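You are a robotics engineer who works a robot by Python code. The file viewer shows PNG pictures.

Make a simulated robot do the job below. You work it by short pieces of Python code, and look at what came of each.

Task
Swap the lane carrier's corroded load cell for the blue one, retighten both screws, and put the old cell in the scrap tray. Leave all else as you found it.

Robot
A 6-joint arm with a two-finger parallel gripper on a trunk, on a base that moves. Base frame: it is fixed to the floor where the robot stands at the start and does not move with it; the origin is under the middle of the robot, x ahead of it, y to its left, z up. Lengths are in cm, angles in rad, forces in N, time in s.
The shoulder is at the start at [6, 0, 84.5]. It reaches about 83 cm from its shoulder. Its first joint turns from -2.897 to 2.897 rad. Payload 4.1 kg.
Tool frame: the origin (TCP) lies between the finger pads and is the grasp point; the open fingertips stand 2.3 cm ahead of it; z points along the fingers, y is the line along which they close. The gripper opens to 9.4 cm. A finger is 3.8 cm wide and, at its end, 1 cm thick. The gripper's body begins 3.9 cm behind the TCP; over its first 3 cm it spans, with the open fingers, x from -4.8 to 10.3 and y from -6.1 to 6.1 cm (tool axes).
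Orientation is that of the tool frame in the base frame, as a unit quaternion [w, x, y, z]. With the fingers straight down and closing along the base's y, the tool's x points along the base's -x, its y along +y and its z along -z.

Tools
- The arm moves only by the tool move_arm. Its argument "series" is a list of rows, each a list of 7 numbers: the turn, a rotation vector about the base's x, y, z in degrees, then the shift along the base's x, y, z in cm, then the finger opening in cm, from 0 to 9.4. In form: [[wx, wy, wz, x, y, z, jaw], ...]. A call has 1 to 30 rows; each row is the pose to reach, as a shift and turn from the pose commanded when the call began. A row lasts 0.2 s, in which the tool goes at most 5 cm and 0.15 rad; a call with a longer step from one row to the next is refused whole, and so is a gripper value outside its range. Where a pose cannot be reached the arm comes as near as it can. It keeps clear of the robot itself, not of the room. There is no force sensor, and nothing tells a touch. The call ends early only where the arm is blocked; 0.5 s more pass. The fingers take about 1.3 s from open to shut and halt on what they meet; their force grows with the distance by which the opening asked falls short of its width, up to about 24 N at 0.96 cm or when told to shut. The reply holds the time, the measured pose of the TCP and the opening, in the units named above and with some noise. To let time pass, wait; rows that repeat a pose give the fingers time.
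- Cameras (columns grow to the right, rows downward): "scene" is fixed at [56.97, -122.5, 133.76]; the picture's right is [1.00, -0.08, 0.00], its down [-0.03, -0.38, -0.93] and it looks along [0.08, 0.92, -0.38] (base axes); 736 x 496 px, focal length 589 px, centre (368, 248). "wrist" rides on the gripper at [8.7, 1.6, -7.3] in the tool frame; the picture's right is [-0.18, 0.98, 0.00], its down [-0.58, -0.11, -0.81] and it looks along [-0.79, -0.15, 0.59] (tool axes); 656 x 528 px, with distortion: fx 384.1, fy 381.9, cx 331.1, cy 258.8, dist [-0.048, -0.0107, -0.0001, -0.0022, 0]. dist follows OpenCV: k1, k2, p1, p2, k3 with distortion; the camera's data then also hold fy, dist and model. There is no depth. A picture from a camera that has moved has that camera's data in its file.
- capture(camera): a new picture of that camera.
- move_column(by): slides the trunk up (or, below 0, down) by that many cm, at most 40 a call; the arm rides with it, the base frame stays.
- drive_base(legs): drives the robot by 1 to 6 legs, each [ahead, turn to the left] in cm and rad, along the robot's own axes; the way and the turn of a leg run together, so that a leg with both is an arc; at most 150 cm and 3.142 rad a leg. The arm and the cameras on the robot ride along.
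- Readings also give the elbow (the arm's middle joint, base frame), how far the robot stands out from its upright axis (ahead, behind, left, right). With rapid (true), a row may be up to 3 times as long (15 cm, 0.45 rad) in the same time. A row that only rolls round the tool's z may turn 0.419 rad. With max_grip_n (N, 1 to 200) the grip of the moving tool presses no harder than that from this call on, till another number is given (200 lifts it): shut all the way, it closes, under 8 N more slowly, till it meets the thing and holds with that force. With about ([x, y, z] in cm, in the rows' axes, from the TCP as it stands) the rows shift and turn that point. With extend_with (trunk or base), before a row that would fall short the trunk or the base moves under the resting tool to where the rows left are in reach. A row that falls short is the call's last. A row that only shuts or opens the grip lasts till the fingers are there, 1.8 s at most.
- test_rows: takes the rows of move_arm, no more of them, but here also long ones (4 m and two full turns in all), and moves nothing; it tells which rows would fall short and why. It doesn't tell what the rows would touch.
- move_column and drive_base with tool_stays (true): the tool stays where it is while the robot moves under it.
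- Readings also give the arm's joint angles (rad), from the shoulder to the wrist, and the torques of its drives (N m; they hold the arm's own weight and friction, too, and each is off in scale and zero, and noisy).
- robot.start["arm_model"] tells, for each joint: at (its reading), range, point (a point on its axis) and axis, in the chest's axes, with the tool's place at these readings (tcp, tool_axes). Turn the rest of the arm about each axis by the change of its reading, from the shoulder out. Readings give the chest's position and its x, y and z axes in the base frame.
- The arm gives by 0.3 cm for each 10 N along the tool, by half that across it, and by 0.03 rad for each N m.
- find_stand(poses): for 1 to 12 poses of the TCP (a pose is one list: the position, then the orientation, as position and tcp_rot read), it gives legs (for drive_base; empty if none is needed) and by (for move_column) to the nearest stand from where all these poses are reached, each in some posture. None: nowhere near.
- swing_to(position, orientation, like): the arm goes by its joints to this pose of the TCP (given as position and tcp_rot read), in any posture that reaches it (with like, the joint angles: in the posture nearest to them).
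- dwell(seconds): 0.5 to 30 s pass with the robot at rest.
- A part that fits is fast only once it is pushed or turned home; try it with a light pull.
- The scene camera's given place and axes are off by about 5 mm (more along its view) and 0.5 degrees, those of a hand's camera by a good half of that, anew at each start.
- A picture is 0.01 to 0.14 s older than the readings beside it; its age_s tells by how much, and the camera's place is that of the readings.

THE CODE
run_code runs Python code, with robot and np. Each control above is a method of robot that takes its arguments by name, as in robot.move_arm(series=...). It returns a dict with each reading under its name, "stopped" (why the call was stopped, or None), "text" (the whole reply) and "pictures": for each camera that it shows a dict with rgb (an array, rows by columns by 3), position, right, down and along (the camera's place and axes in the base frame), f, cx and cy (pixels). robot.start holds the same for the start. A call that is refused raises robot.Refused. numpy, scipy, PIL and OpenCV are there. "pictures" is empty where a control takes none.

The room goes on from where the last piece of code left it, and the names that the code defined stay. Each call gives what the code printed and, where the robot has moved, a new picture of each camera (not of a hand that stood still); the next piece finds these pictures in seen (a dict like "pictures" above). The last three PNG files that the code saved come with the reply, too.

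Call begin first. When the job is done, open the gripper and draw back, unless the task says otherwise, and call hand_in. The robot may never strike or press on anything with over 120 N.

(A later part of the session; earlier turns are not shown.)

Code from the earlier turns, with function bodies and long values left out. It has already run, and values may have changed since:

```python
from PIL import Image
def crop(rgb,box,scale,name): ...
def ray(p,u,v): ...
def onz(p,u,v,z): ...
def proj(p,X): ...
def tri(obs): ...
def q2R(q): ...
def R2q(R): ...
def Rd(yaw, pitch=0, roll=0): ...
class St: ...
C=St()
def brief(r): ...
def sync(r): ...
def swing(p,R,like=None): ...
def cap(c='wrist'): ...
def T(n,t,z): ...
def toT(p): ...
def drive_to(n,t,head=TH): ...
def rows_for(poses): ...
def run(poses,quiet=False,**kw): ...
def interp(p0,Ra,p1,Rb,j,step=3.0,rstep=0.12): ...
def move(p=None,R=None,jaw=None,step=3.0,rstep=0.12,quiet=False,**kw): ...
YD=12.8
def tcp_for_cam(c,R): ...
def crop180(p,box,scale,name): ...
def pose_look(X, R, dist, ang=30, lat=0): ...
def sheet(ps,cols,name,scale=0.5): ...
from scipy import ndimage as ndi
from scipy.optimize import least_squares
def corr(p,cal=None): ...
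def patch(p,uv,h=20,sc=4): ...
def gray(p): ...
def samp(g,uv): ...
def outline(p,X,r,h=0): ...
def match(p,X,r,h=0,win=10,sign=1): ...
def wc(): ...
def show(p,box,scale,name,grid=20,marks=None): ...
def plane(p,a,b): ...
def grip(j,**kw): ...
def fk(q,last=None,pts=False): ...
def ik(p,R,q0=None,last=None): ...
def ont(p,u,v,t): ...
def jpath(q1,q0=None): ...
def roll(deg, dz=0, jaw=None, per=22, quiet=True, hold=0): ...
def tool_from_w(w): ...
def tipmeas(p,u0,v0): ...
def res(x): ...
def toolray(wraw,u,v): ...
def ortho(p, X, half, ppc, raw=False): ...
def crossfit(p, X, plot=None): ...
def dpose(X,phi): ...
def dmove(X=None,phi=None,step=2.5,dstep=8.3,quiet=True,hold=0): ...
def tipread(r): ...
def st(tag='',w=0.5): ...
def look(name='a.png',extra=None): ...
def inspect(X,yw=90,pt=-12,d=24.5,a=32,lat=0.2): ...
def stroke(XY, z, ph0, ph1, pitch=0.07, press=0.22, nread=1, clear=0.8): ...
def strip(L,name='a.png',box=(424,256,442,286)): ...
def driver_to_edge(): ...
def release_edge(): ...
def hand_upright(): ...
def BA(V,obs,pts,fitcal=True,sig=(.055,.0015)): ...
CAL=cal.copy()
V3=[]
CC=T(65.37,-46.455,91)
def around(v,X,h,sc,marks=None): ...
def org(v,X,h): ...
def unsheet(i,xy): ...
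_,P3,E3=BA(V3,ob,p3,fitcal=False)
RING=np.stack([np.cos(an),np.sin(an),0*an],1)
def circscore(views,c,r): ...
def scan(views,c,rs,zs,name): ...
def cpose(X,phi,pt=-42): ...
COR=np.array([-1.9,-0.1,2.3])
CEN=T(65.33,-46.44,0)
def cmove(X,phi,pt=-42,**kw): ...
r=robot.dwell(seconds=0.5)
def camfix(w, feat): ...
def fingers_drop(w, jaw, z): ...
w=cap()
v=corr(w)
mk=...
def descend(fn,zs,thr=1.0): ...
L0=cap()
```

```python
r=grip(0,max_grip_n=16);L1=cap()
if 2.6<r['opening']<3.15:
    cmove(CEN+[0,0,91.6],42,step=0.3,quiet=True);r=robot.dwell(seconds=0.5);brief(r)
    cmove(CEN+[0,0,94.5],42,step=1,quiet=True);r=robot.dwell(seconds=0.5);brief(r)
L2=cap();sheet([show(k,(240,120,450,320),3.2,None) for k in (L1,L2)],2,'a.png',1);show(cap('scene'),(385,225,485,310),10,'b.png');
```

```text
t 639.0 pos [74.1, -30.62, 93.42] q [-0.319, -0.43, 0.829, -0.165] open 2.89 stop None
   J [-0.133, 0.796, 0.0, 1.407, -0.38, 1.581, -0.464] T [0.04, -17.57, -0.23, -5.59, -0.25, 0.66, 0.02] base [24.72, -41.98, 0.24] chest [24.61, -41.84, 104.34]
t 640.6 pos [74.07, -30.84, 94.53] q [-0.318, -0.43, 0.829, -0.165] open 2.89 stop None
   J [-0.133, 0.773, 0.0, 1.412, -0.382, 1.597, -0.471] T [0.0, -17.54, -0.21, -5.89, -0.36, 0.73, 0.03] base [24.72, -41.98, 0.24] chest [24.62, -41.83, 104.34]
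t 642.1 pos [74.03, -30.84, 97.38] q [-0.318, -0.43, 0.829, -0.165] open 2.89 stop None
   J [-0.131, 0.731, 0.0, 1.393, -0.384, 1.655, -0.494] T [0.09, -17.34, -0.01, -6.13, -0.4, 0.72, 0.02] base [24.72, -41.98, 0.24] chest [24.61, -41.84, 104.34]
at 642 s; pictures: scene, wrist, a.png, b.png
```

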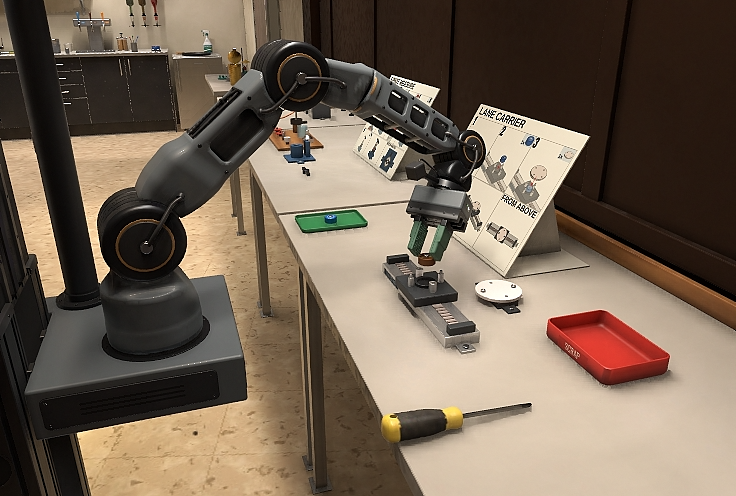

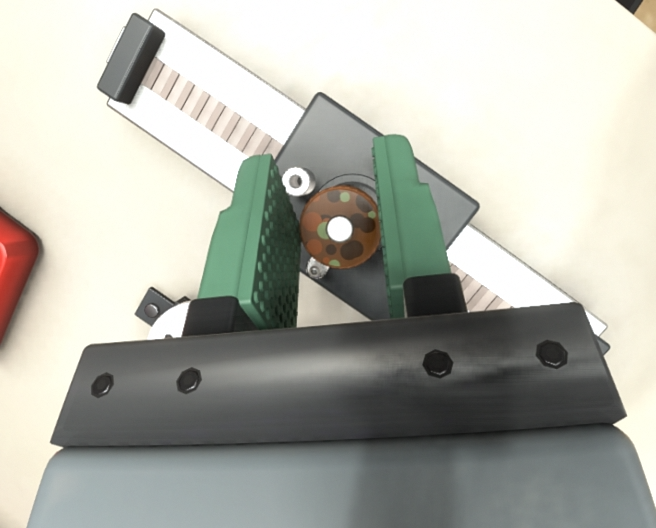

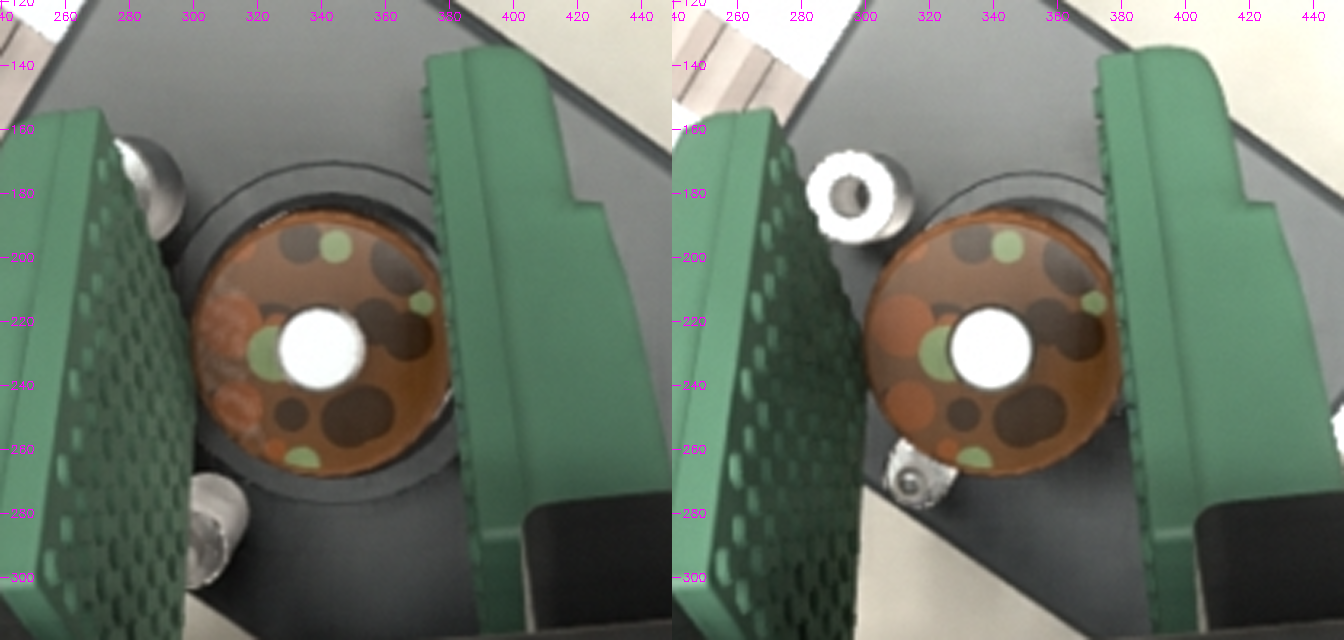

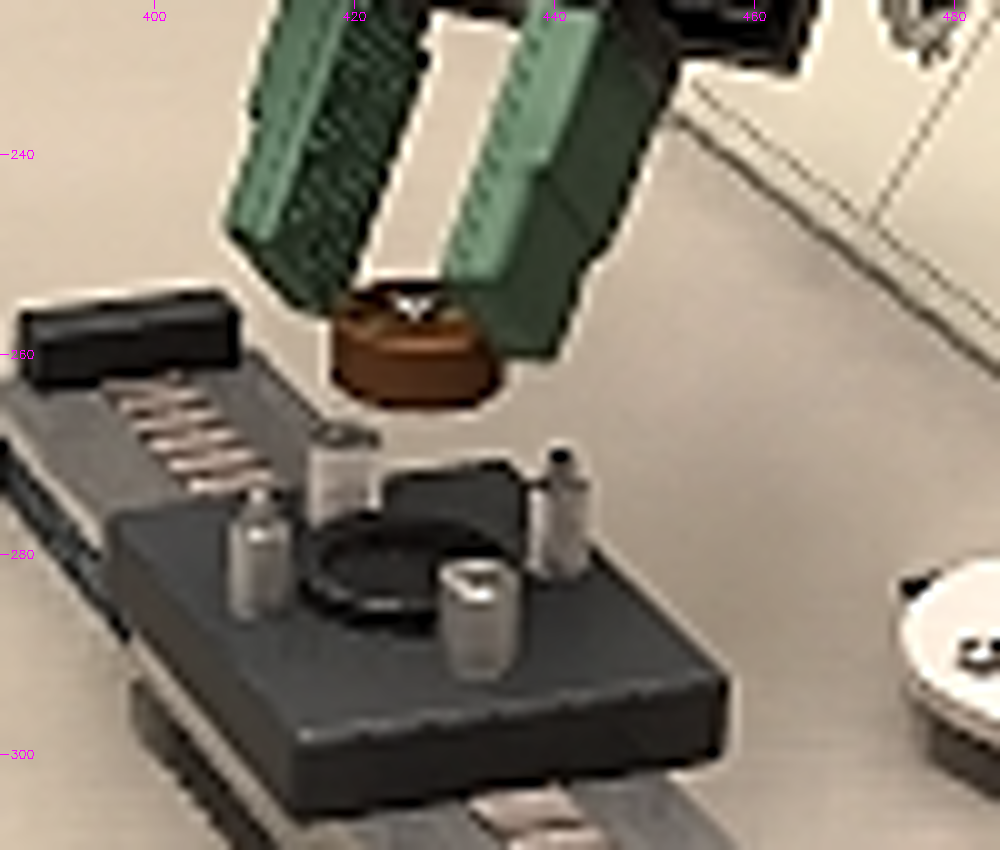

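```python
def cpath(X0,ph0,X1,ph1,pt=-42,step=2.5):
    n=int(np.ceil(max(np.linalg.norm(np.array(X1)-X0)/step,abs(ph1-ph0)/5.5,1)))
    return run([(*cpose(X0+(np.array(X1)-X0)*k/n,ph0+(ph1-ph0)*k/n,pt),C.jaw) for k in range(1,n+1)])
cpath(CEN+[0,0,94.5],42,CEN+[0,0,97],42)
cpath(CEN+[0,0,97],42,T(70,-60,97),110)
cpath(T(70,-60,97),110,T(84.3,-71.5,94),110)
robot.dwell(seconds=0.5);w=wc()
print([toT(onz(w,*uv,88.9)) for uv in[(331,100)]])
```

```text
t 642.8 pos [74.26, -30.79, 100.0] q [-0.319, -0.43, 0.828, -0.165] open 2.89 stop None
   J [-0.131, 0.696, 0.0, 1.372, -0.386, 1.707, -0.517] T [-0.44, -17.24, -0.12, -6.41, -0.46, 0.81, 0.02] base [24.72, -41.98, 0.24] chest [24.63, -41.83, 104.33]
t 645.8 pos [81.44, -43.06, 99.86] q [0.172, 0.82, -0.445, 0.315] open 2.89 stop None
   J [0.07, 0.438, 0.0, 1.799, -0.972, 0.838, -1.326] T [-0.32, -14.51, 0.04, -6.96, -0.66, 0.29, 0.06] base [24.72, -41.98, 0.24] chest [24.63, -41.83, 104.33]
t 647.8 pos [97.97, -51.17, 96.87] q [0.172, 0.82, -0.446, 0.315] open 2.89 stop None
   J [0.246, 1.004, 0.0, 0.916, -0.773, 0.927, -1.77] T [-0.26, -21.44, -0.06, -7.42, -0.72, -0.22, 0.06] base [24.72, -41.98, 0.24] chest [24.6, -41.84, 104.34]
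[array([ 86.357, -76.861,  88.9  ])]
at 648 s; pictures: scene, wrist
```

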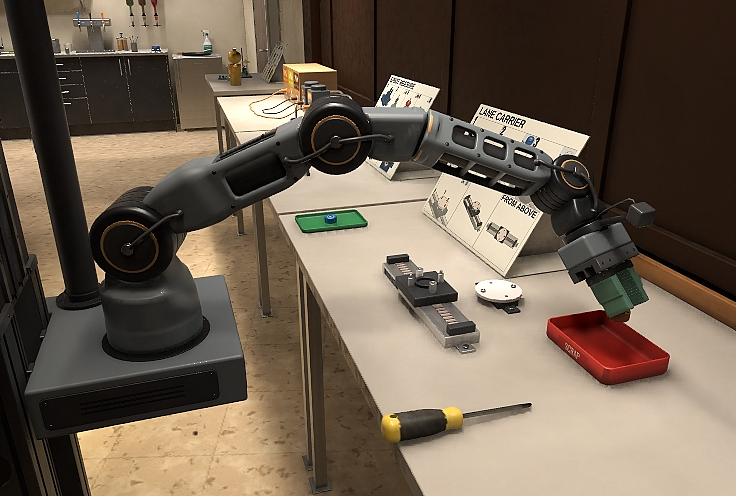

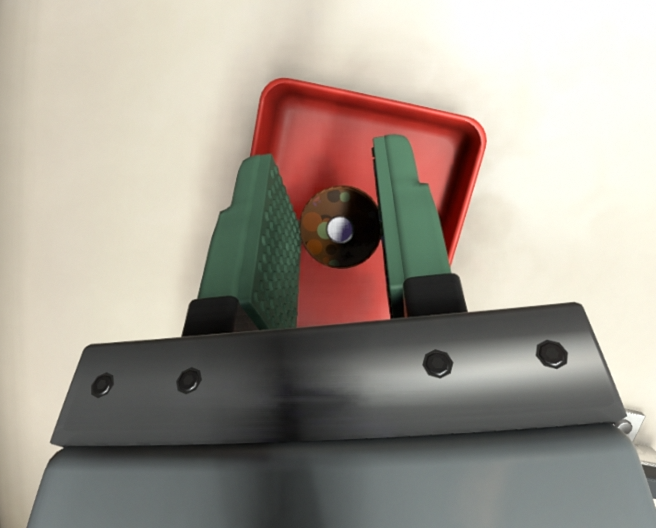

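```python
XS=T(84.5,-70.8,0)
cmove(XS+[0,0,89],110,step=1.5,quiet=True)
descend(lambda z:cmove(XS+[0,0,z],110,step=0.4,quiet=True),(88,87.5,87.25,87.05,86.9,86.75,86.6),thr=0.9)
grip(4.6);
cmove(XS+[0,0,90],110,step=1,quiet=True);cmove(XS+[0,0,97],110)
```

```text
88 err [ 0.15 -0.09 -0.06] [  0.1  -21.79  -7.46  -0.64  -0.06   0.04]
87.5 err [ 0.08 -0.26 -0.1 ] [ -0.03 -21.77  -7.48  -0.61  -0.07   0.01]
87.25 err [ 0.13 -0.02  0.06] [ -0.14 -22.05  -7.44  -0.58  -0.05   0.03]
87.05 err [0.14 0.02 0.08] [ -0.33 -19.81  -6.22  -0.3    0.03   0.01]
contact
t 655.8 pos [97.86, -50.38, 89.93] q [0.172, 0.82, -0.446, 0.315] open 4.59 stop None
   J [0.232, 1.1, 0.0, 0.948, -0.852, 0.848, -1.637] T [-0.14, -21.52, -0.09, -7.42, -0.58, -0.08, 0.04] base [24.72, -41.98, 0.24] chest [24.61, -41.84, 104.34]
t 657.9 pos [97.95, -50.36, 99.83] q [0.172, 0.82, -0.447, 0.314] open 4.59 stop None
   J [0.234, 0.967, 0.0, 0.894, -0.747, 0.979, -1.808] T [-0.19, -20.8, -0.04, -7.96, -0.73, -0.17, 0.07] base [24.72, -41.98, 0.24] chest [24.63, -41.84, 104.33]
at 658 s; pictures: scene, wrist
```

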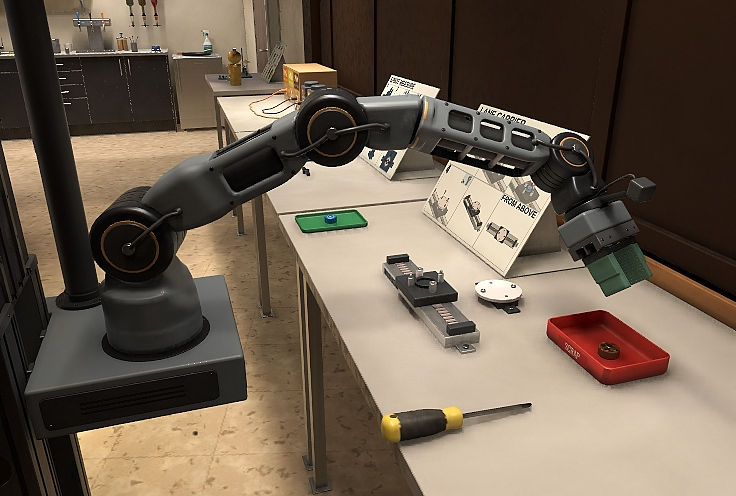

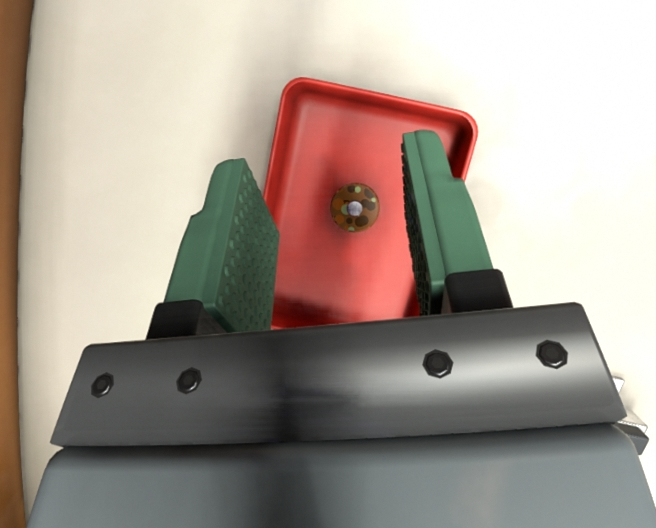

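```python
cpath(XS+[0,0,97],110,T(65.3,-46.4,97),110)
robot.dwell(seconds=0.5);w=cap();around_=around(w,CC,90,5);Image.fromarray(around_).save('a.png')
cpath(T(65.3,-46.4,97),110,T(62,-25,99),130)
cpath(T(62,-25,99),130,T(60.5,-2,95),160)
robot.dwell(seconds=0.5);B1=cap()
```

```text
t 661.0 pos [73.9, -30.93, 99.98] q [0.173, 0.819, -0.446, 0.316] open 4.59 stop None
   J [-0.253, 0.347, 0.0, 1.937, -0.908, 1.014, -1.093] T [0.17, -12.86, 0.02, -6.23, -0.52, 0.35, -0.01] base [24.72, -41.98, 0.24] chest [24.62, -41.84, 104.34]
t 663.7 pos [65.98, -10.62, 101.93] q [0.115, 0.885, -0.297, 0.341] open 4.59 stop None
   J [-0.721, 0.408, 0.0, 1.778, -0.826, 1.15, -1.108] T [0.36, -14.46, -0.31, -6.29, -0.62, 0.26, 0.01] base [24.72, -41.98, 0.24] chest [24.61, -41.85, 104.34]
t 666.1 pos [59.41, 11.37, 97.85] q [0.025, 0.931, -0.059, 0.36] open 4.59 stop None
   J [-1.025, 0.787, 0.0, 1.281, -0.84, 1.094, -1.342] T [0.14, -18.85, -0.14, -7.04, -0.62, 0.13, 0.02] base [24.72, -41.98, 0.24] chest [24.61, -41.84, 104.34]
at 667 s; pictures: scene, wrist, a.png
```

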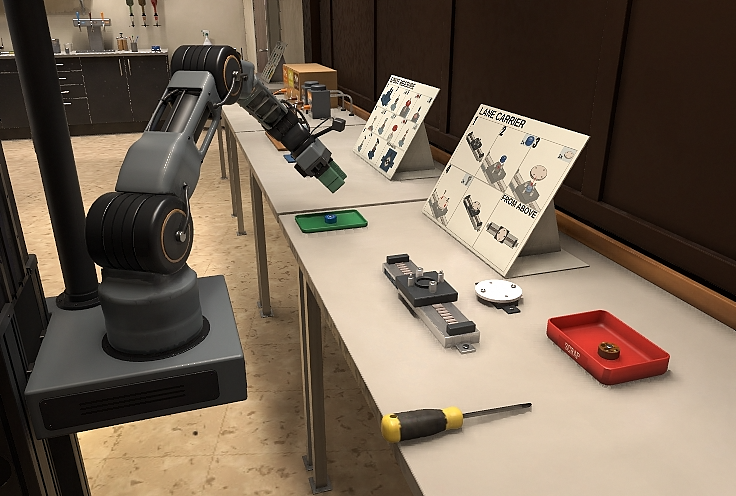

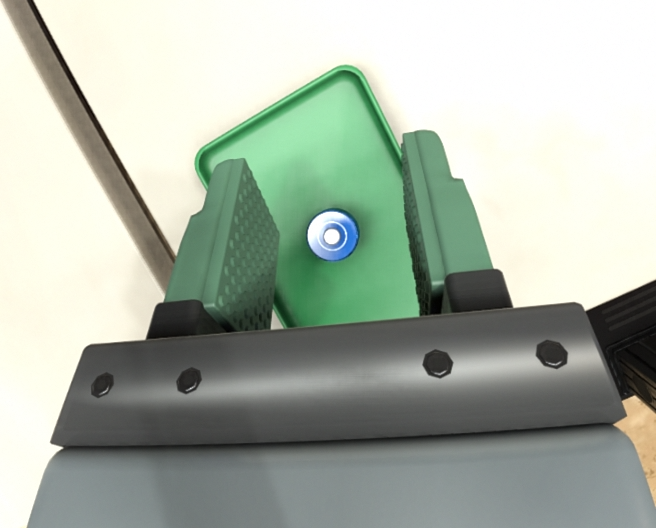

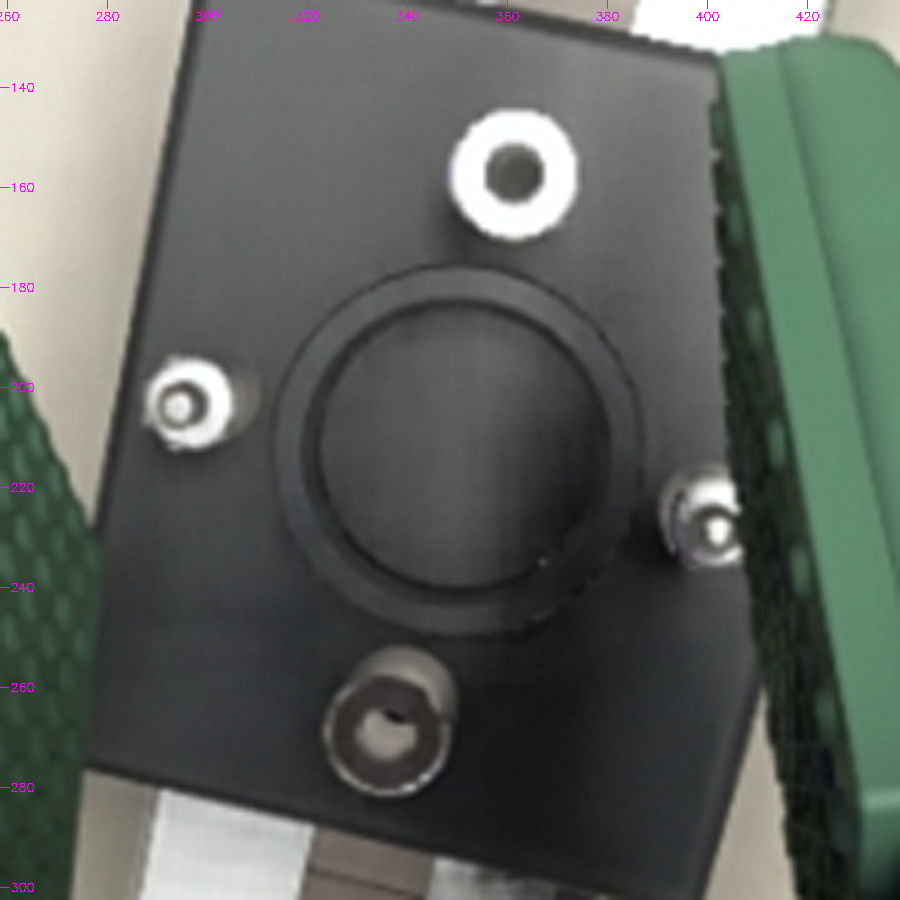

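```python
cmove(T(60.5,-2,95)+4.5*Rd(YD+160).apply([1,0,0])*-1+[0,0,-1.5],160,quiet=True);robot.dwell(seconds=0.5);B2=cap()
cmove(T(60.5,-2,93)+1.5*Rd(YD+160).apply([1,0,0]),160,pt=-20,quiet=True);robot.dwell(seconds=0.5);B3=cap()
def blob(p,box=None):
    im=np.asarray(p['rgb']).astype(float);m=(im[...,2]>im[...,1]+12)&(im[...,2]>im[...,0]+25);m[315:]=False
    m=ndi.binary_closing(m,iterations=2);l,n=ndi.label(m);k=np.argmax(np.bincount(l.ravel())[1:])+1
    vv,uu=np.nonzero(l==k);return np.array([uu.mean(),vv.mean()])
cs=[blob(b) for b in(B1,B2,B3)];print(cs)
sheet([show(b,(int(c[0])-50,max(0,int(c[1])-50),int(c[0])+50,max(0,int(c[1])-50)+100),5,None,grid=10) for b,c in zip((B1,B2,B3),cs)],3,'a.png',1)
```

```text
[array([336.496, 238.062]), array([316.992, 155.301]), array([327.966, 223.094])]
at 670 s; pictures: scene, wrist, a.png
```

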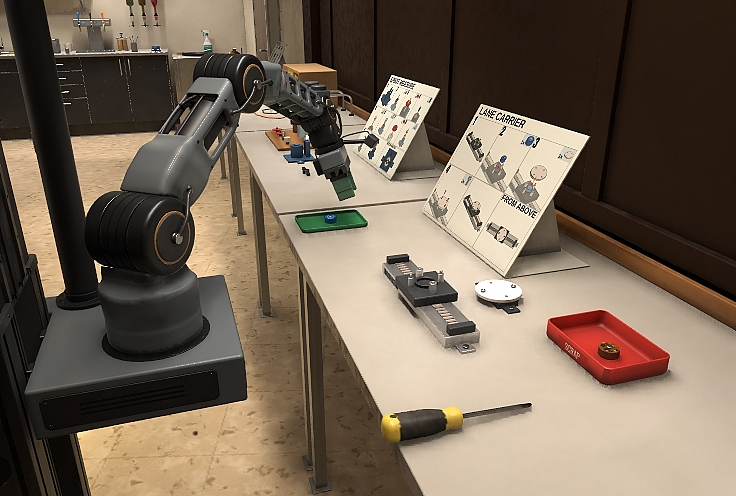

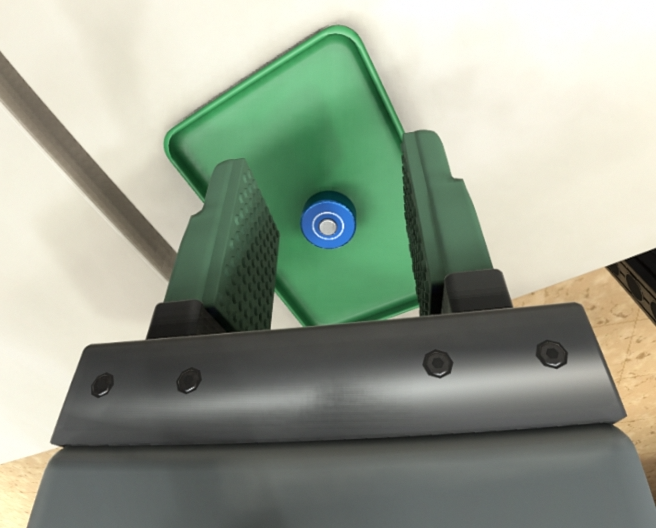

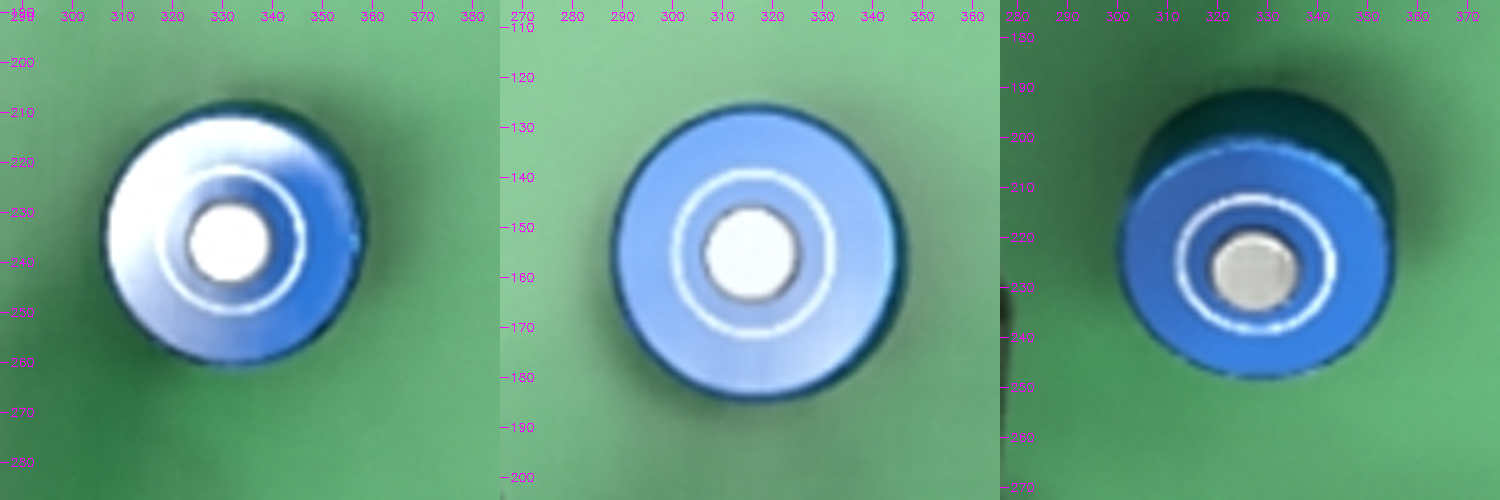

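```python
XB_,e=tri([(corr(B1),331.4,236),(corr(B2),315.8,155.3),(corr(B3),327.4,226.7)]);print(toT(XB_),e)
BL=np.r_[XB_[:2],0];zc=XB_[2]-0.86;print(zc)
assert 86.5<zc<87.5
cmove(BL+[0,0,92],160,quiet=True)
cmove(BL+[0,0,zc+1.5],160,step=1,quiet=True)
descend(lambda z:cmove(BL+[0,0,z],160,step=0.4,quiet=True),(zc+0.8,zc+0.3,zc))
B4=cap();sheet([show(k,(260,150,420,310),4,None) for k in (L0,B4)],2,'a.png',1)
```

```text
[59.906 -0.552 88.149] [0.05333540437592973, 0.04462630051031944, 0.011856355269914685]
87.28900240201362
88.08900240201362 err [ 0.03 -0.06 -0.03] [  0.01 -19.91  -6.62  -0.63   0.26   0.04]
87.58900240201362 err [-0.   -0.17 -0.14] [  0.02 -19.64  -6.79  -0.62   0.24   0.02]
87.28900240201362 err [ 0.   -0.12  0.06] [ -0.13 -19.84  -6.53  -0.61   0.23   0.04]
at 676 s; pictures: scene, wrist, a.png
```

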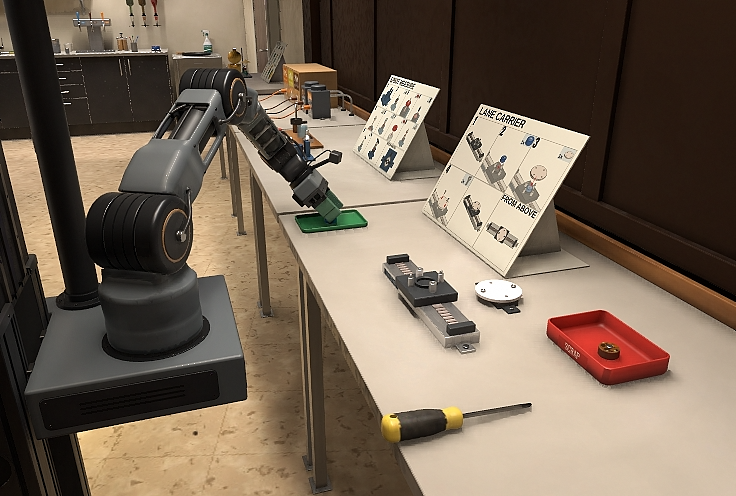

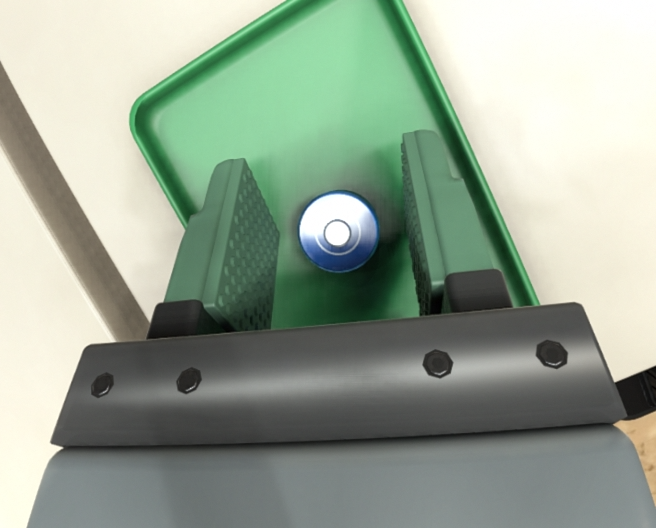

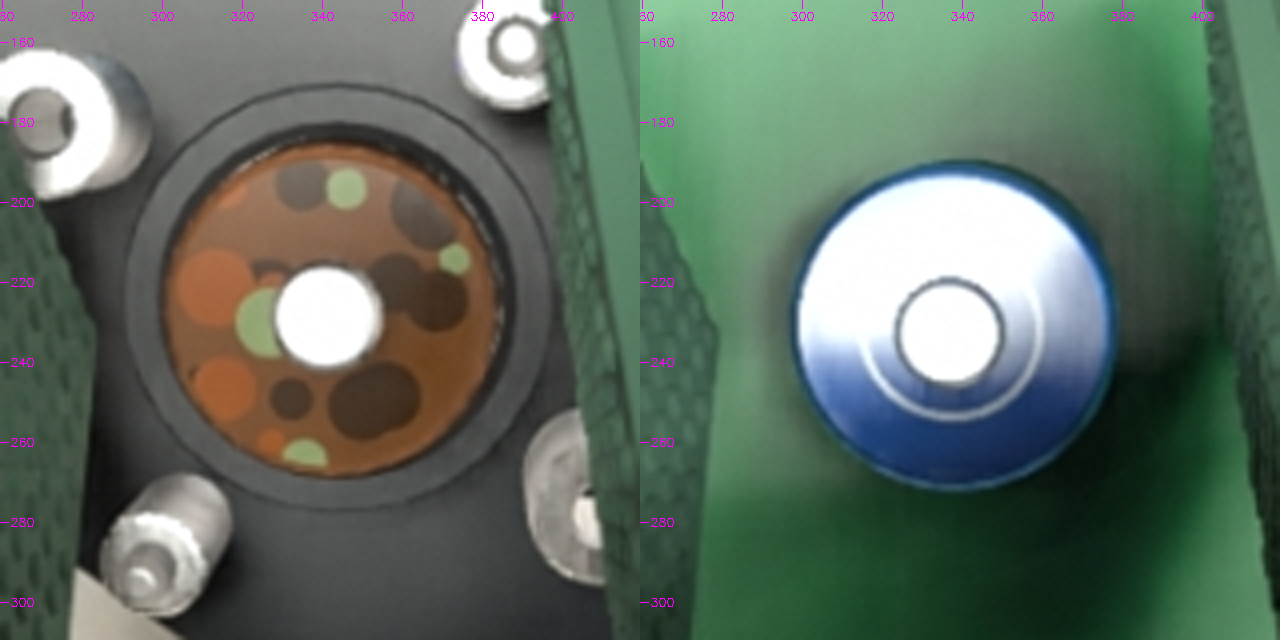

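```python
def fitcell(w,uv0,mode):
    # fit the silhouette of the r=1.5 cylinder, centre free in 3D; returns the top's centre relative to the finger corner (heading, left, up)
    v=corr(w);P,R=tool_from_w(w);Xc=P+R.apply(COR);im=np.asarray(w['rgb']).astype(np.float32)
    g={'red':im[...,0]-im[...,2],'blue':im[...,2]-im[...,1]}[mode]
    c=np.array(uv0,float);a=np.linspace(0,2*np.pi,90,endpoint=False);d=np.stack([np.cos(a),np.sin(a)],1);rr=np.arange(35,47,0.1)
    prof=samp(ndi.gaussian_filter(g,0.6),c+rr[None,:,None]*d[:,None]);e=-np.gradient(prof,axis=1);pts_=c+rr[e.argmax(1)][:,None]*d
    f=least_squares(lambda x:np.linalg.norm(pts_-x[:2],axis=1)-x[2],[*c,41],loss='cauchy',f_scale=0.4)
    return f.x
print(fitcell(L0,(342,227),'red'),fitcell(L2,(340,227),'red'),fitcell(B4,(338,231),'blue'))
def btnfit(w,uv0):
    g=gray(w);c=np.array(uv0,float);a=np.linspace(0,2*np.pi,90,endpoint=False);d=np.stack([np.cos(a),np.sin(a)],1);rr=np.arange(9,16,0.1)
    prof=samp(g,c+rr[None,:,None]*d[:,None]);e=-np.gradient(prof,axis=1);pts_=c+rr[e.argmax(1)][:,None]*d
    return least_squares(lambda x:np.linalg.norm(pts_-x[:2],axis=1)-x[2],[*c,12],loss='cauchy',f_scale=0.4).x
print(btnfit(L2,(339.5,228.5)),btnfit(B4,(336.7,232.7)))
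sheet([show(k,(285,175,395,285),6,None,grid=10) for k in (L2,B4)],2,'a.png',1)
```

```text
[342.296 226.961  41.374] [340.693 226.63   41.526] [337.549 231.289  40.722]
[339.192 228.511  12.296] [336.857 232.891  12.073]
at 676 s; pictures: a.png
```

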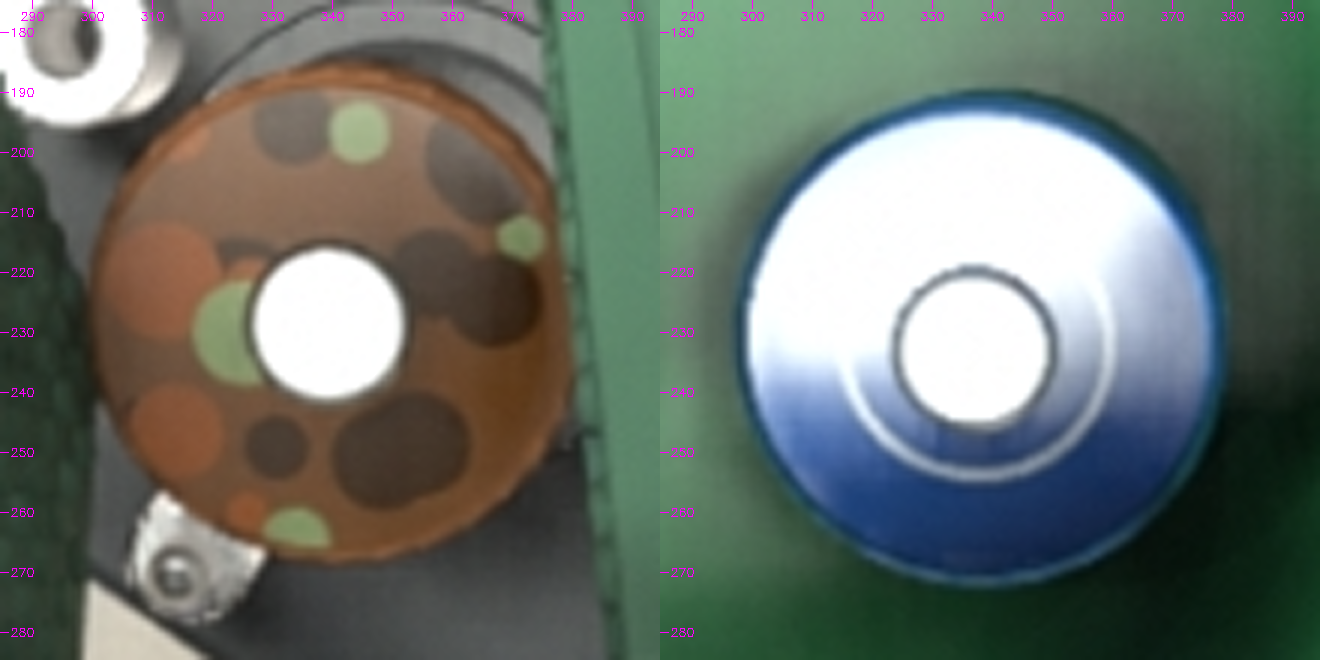

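```python
hd=Rd(YD+160).apply([-1,0,0]);yl=Rd(YD+160).apply([0,1,0])
BL2=BL+0.14*hd-0.07*yl
cmove(BL2+[0,0,zc-0.17],160,quiet=True);r=robot.dwell(seconds=0.5);print(r['joint torques'])
B5=cap();print(fitcell(B5,(339,229),'blue'),btnfit(B5,(338.5,230)))
r=grip(0,max_grip_n=16)
if 2.6<r['opening']<3.15:
    cmove(BL2+[0,0,zc+1],160,step=0.4,quiet=True);cmove(BL2+[0,0,93],160,step=1.5,quiet=True);r=robot.dwell(seconds=0.5);brief(r)
B6=cap();print(fitcell(B6,(340,228),'blue'),btnfit(B6,(339,229)))
sheet([show(k,(285,175,395,285),6,None,grid=10) for k in (L2,B6)],2,'a.png',1)
```

```text
[-0.04, -19.85, -0.24, -6.68, -0.61, 0.26, -0.01]
[337.047 229.13   41.581] [336.067 230.747  12.306]
t 678.4 pos [58.22, 12.77, 90.05] q [0.023, 0.932, -0.057, 0.357] open 2.89 stop None
   J [-1.049, 0.942, 0.0, 1.248, -0.883, 1.023, -1.227] T [-0.32, -19.62, -0.1, -6.57, -0.58, 0.18, 0.02] base [24.72, -41.98, 0.24] chest [24.61, -41.83, 104.34]
t 681.1 pos [58.49, 12.73, 95.94] q [0.023, 0.932, -0.057, 0.357] open 2.89 stop None
   J [-1.045, 0.843, 0.0, 1.239, -0.836, 1.091, -1.323] T [-0.05, -19.5, -0.27, -7.03, -0.71, 0.19, 0.02] base [24.72, -41.98, 0.24] chest [24.61, -41.82, 104.34]
[340.11  227.992  41.606] [339.045 229.696  12.338]
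at 681 s; pictures: scene, wrist, a.png
```

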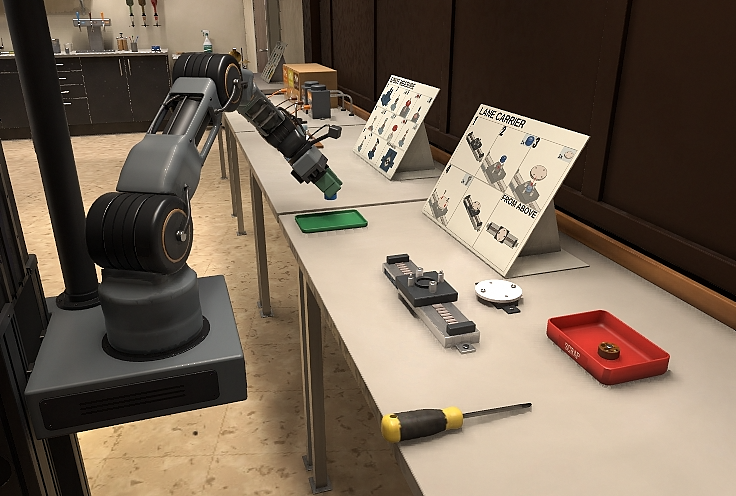

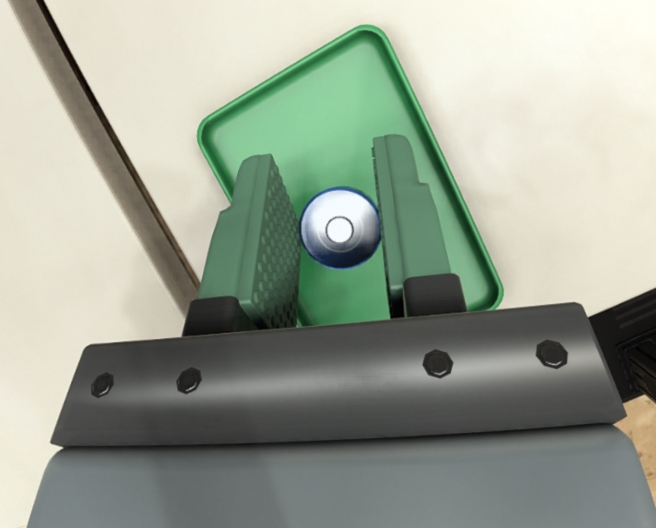

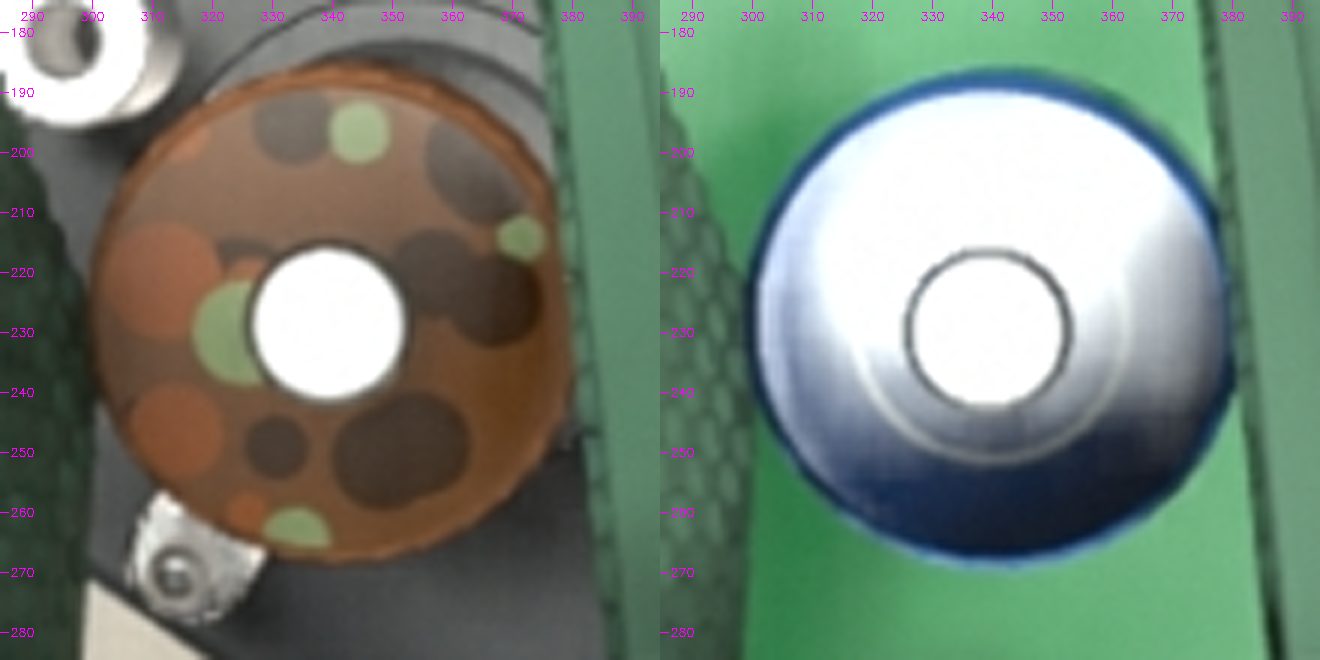

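```python
cpath(BL2+[0,0,93],160,BL2+[0,0,98],160)
cpath(BL2+[0,0,98],160,T(63,-30,98),110)
cpath(T(63,-30,98),110,CEN+[0,0,97],42)
hd=Rd(YD+42).apply([-1,0,0]);yl=Rd(YD+42).apply([0,1,0])
CE2=CEN+0.04*yl-0.04*hd
cmove(CE2+[0,0,93],42,step=1.5,quiet=True);cmove(CE2+[0,0,91.65],42,step=0.5,quiet=True);r=robot.dwell(seconds=0.5);brief(r)
def ringfit(w):
    # ring outer edge (dark line) in the picture: fit the ring's centre in the picture's own world frame
    v=corr(w);g=ndi.gaussian_filter(gray(w),0.5);best=[]
    c0=np.r_[CEN[:2],90.5]
    uv=proj(v,c0+2.02*RING);ok=(uv[:,0]>306)&(uv[:,0]<374)
    for dx in np.arange(-.4,.41,.02):
        for dy in np.arange(-.4,.41,.02):
            c=c0+[dx,dy,0];f=lambda r_:samp(g,proj(v,c+r_*RING[ok]))
            best.append((np.clip(f(1.96)+f(2.08)-2*f(2.02),-15,15).mean(),dx,dy))
    b=max(best);return c0+[b[1],b[2],0],b[0]
def celloff(w,uv0=(339,229.5)):
    c,s_=ringfit(w);b=btnfit(w,uv0);P,R=tool_from_w(w);zb=(P+R.apply(COR))[2]+0.95
    X=onz(corr(w),b[0],b[1],zb);d=X-c;print('score',round(s_,1),'cell-ring (heading,left)',round(d@hd,3),round(d@yl,3));return d*[1,1,0]
celloff(L0,(341,228.5));celloff(L1)
M1=cap();d=celloff(M1)
show(M1,(240,120,450,320),4,'a.png',marks=proj(corr(M1),ringfit(M1)[0]+2.02*RING));
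```

```text
t 681.8 pos [58.38, 12.61, 100.84] q [0.022, 0.932, -0.057, 0.357] open 2.89 stop None
   J [-1.047, 0.778, 0.0, 1.199, -0.799, 1.162, -1.407] T [-0.11, -18.42, -0.08, -7.42, -0.81, 0.24, 0.06] base [24.72, -41.98, 0.24] chest [24.61, -41.83, 104.33]
t 684.9 pos [68.04, -15.41, 100.99] q [0.172, 0.82, -0.445, 0.316] open 2.88 stop None
   J [-0.611, 0.464, 0.0, 1.724, -0.74, 1.285, -0.962] T [-0.41, -14.36, -0.13, -6.72, -0.72, 0.52, -0.04] base [24.72, -41.98, 0.24] chest [24.62, -41.84, 104.34]
t 687.9 pos [73.97, -30.72, 99.97] q [-0.32, -0.43, 0.828, -0.164] open 2.89 stop None
   J [-0.133, 0.693, 0.0, 1.377, -0.384, 1.705, -0.517] T [-0.35, -17.7, -0.22, -6.14, -0.48, 0.63, 0.06] base [24.72, -41.98, 0.24] chest [24.6, -41.83, 104.34]
t 690.3 pos [74.01, -30.69, 94.76] q [-0.318, -0.43, 0.829, -0.164] open 2.89 stop None
   J [-0.134, 0.775, 0.0, 1.405, -0.38, 1.602, -0.475] T [-0.21, -18.01, -0.05, -5.96, -0.38, 0.76, 0.02] base [24.72, -41.98, 0.24] chest [24.61, -41.84, 104.34]
score 14.0 cell-ring (heading,left) -0.033 0.028
score 12.1 cell-ring (heading,left) -0.028 -0.016
score 10.2 cell-ring (heading,left) -0.004 0.046
at 690 s; pictures: scene, wrist, a.png
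```

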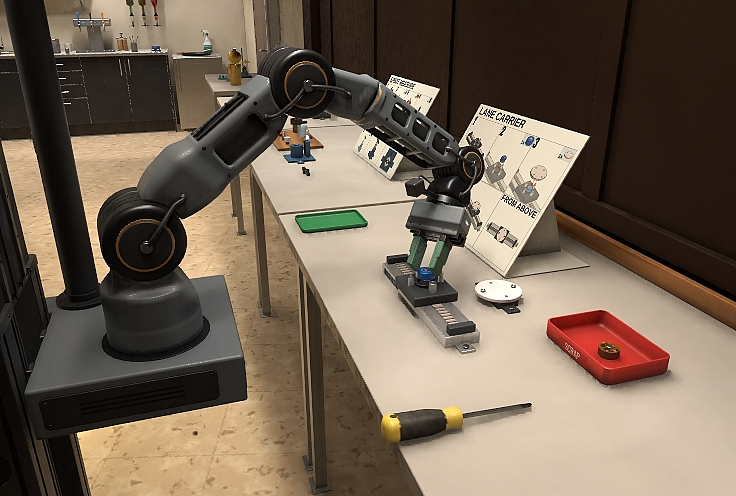

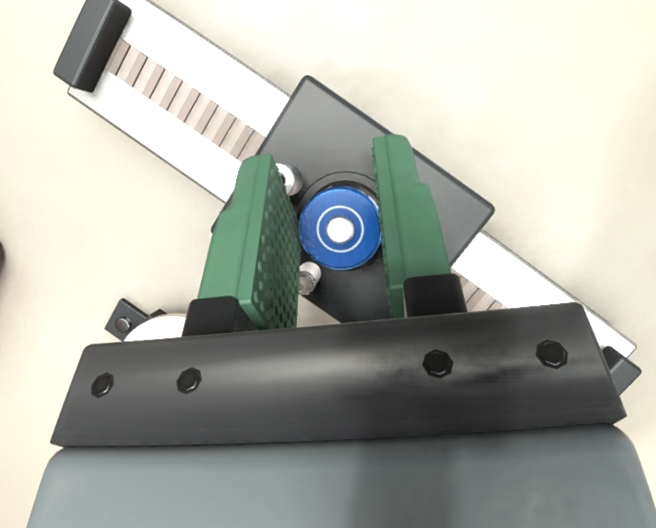

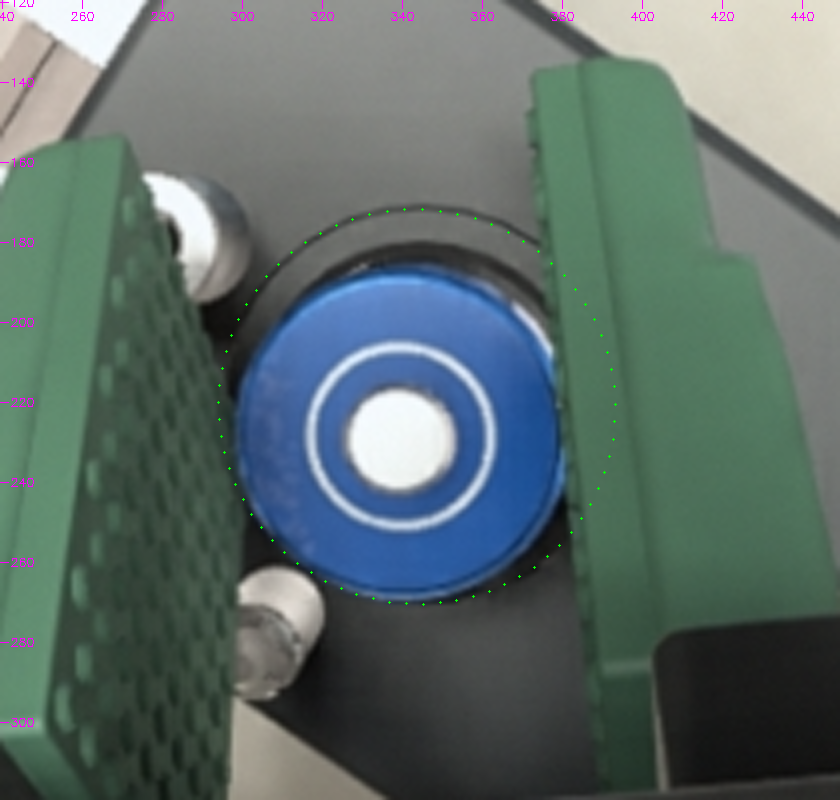

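```python
zc_=descend(lambda z:cmove(CE2+[0,0,z],42,step=0.2,quiet=True),(91.45,91.25,91.05,90.85,90.7,90.6,90.5,90.42),thr=1.0)
M2=cap();celloff(M2)
sheet([show(k,(260,150,420,310),4,None) for k in (L1,M2)],2,'a.png',1)
```

```text
91.45 err [ 0.12 -0.08 -0.  ] [ -0.05 -17.8   -6.    -0.37   0.75   0.02]
91.25 err [ 0.09 -0.13 -0.01] [ -0.03 -17.79  -5.98  -0.34   0.74   0.  ]
91.05 err [ 0.16 -0.12 -0.  ] [  0.03 -17.84  -5.99  -0.37   0.75   0.02]
90.85 err [ 0.05 -0.    0.07] [ -0.1  -17.14  -5.89  -0.33   0.8    0.02]
90.7 err [0.11 0.03 0.02] [ -0.18 -18.14  -5.92  -0.34   0.74   0.05]
90.6 err [ 0.13 -0.06 -0.04] [ -0.18 -17.8   -5.96  -0.36   0.75   0.01]
90.5 err [ 0.17 -0.03 -0.06] [  0.06 -17.95  -5.78  -0.36   0.74   0.01]
90.42 err [ 0.13 -0.01 -0.03] [ -0.04 -17.38  -5.65  -0.35   0.7   -0.02]
score 13.8 cell-ring (heading,left) -0.059 0.04
at 699 s; pictures: scene, wrist, a.png
```

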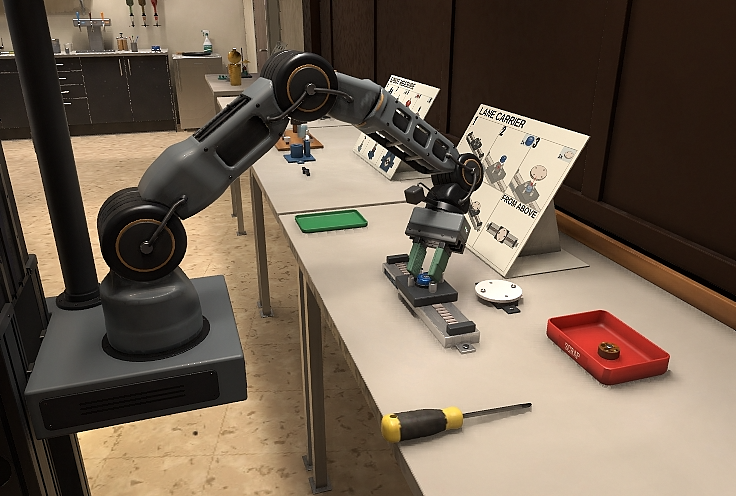

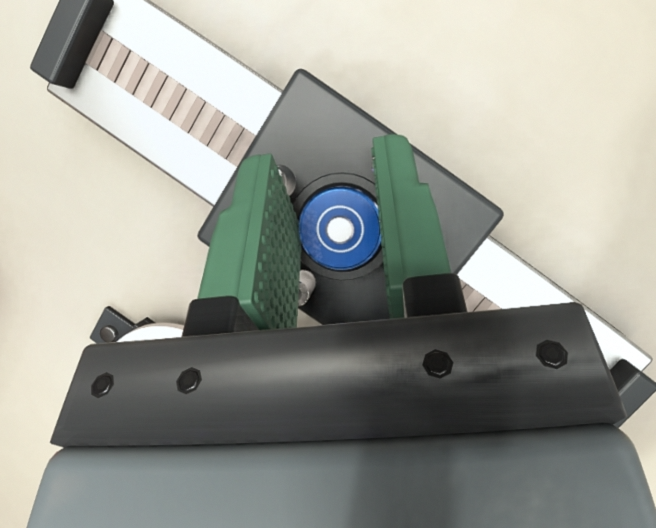

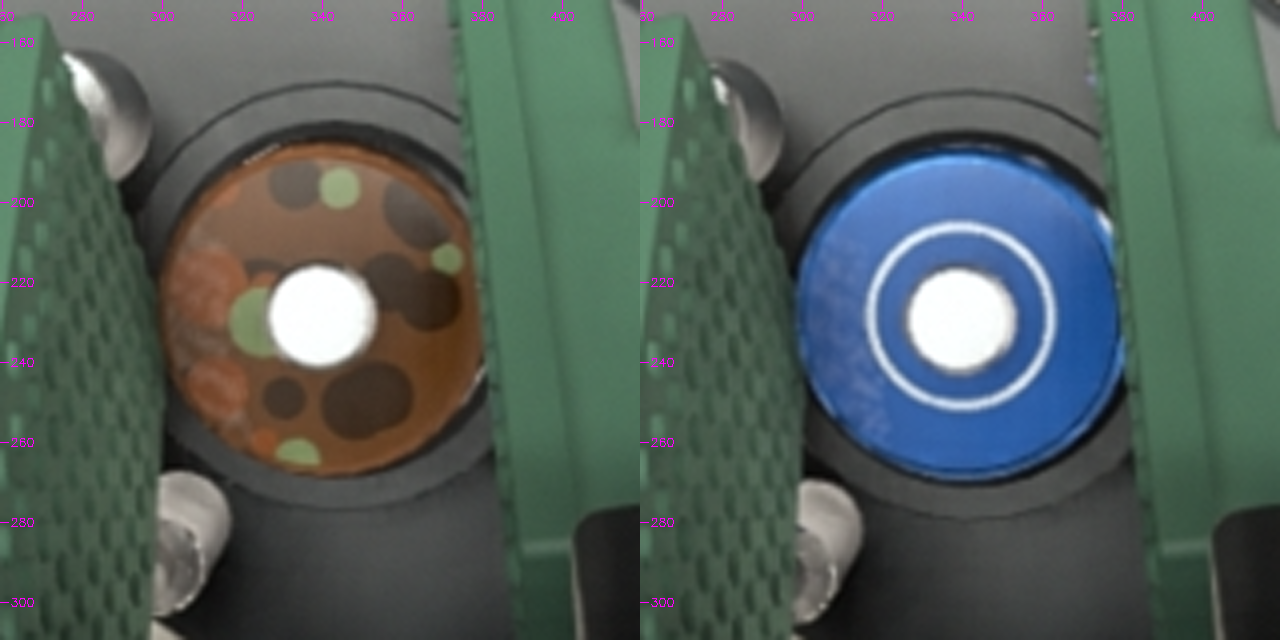

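```python
descend(lambda z:cmove(CE2+[0,0,z],42,step=0.2,quiet=True),(90.42,90.34,90.26,90.18),thr=1.6)
cmove(CE2+[0,0,90.42],42,quiet=True)
grip(4.3)
cmove(CE2+[0,0,92.6],42,step=0.7,quiet=True);cmove(CE2+[0,0,96],42,quiet=True)
grip(9.4,max_grip_n=200)
V4=[]
for yw,pt,d,a in[(45,5,15,38),(0,-18,15,33),(-45,5,15,38)]:
    R=Rd(YD+yw,pt);p=pose_look(CC,R,d,a);p[2]=max(p[2],96.0)
    move(p+[0,0,2],R,quiet=True);r=move(p,R,quiet=True);robot.dwell(seconds=0.5);V4.append(cap())
sheet([around(v,CC,110,2.2) for v in V3[1:4]+V4],3,'a.png',1)
```

```text
90.42 err [ 0.13 -0.02 -0.03] [  0.1  -17.47  -5.8   -0.35   0.62   0.04]
90.34 err [ 0.08 -0.16  0.11] [ -0.28 -16.23  -4.88  -0.03   0.55   0.01]
90.26 err [ 0.09 -0.14  0.19] [ -0.34 -15.26  -4.93   0.07   0.07   0.  ]
contact
t 703.3 pos [74.06, -30.84, 93.43] q [-0.318, -0.431, 0.828, -0.165] open 4.28 stop None
   J [-0.133, 0.794, 0.0, 1.414, -0.38, 1.576, -0.464] T [-0.19, -17.49, -0.25, -5.7, -0.34, 0.72, 0.01] base [24.72, -41.98, 0.24] chest [24.61, -41.84, 104.34]
t 707.1 pos [73.99, -30.77, 98.96] q [-0.318, -0.43, 0.829, -0.164] open 9.4 stop None
   J [-0.133, 0.703, 0.0, 1.389, -0.384, 1.682, -0.51] T [0.09, -17.37, -0.04, -6.31, -0.36, 0.67, 0.03] base [24.72, -41.98, 0.24] chest [24.61, -41.84, 104.34]
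at 716 s; pictures: scene, wrist, a.png
```

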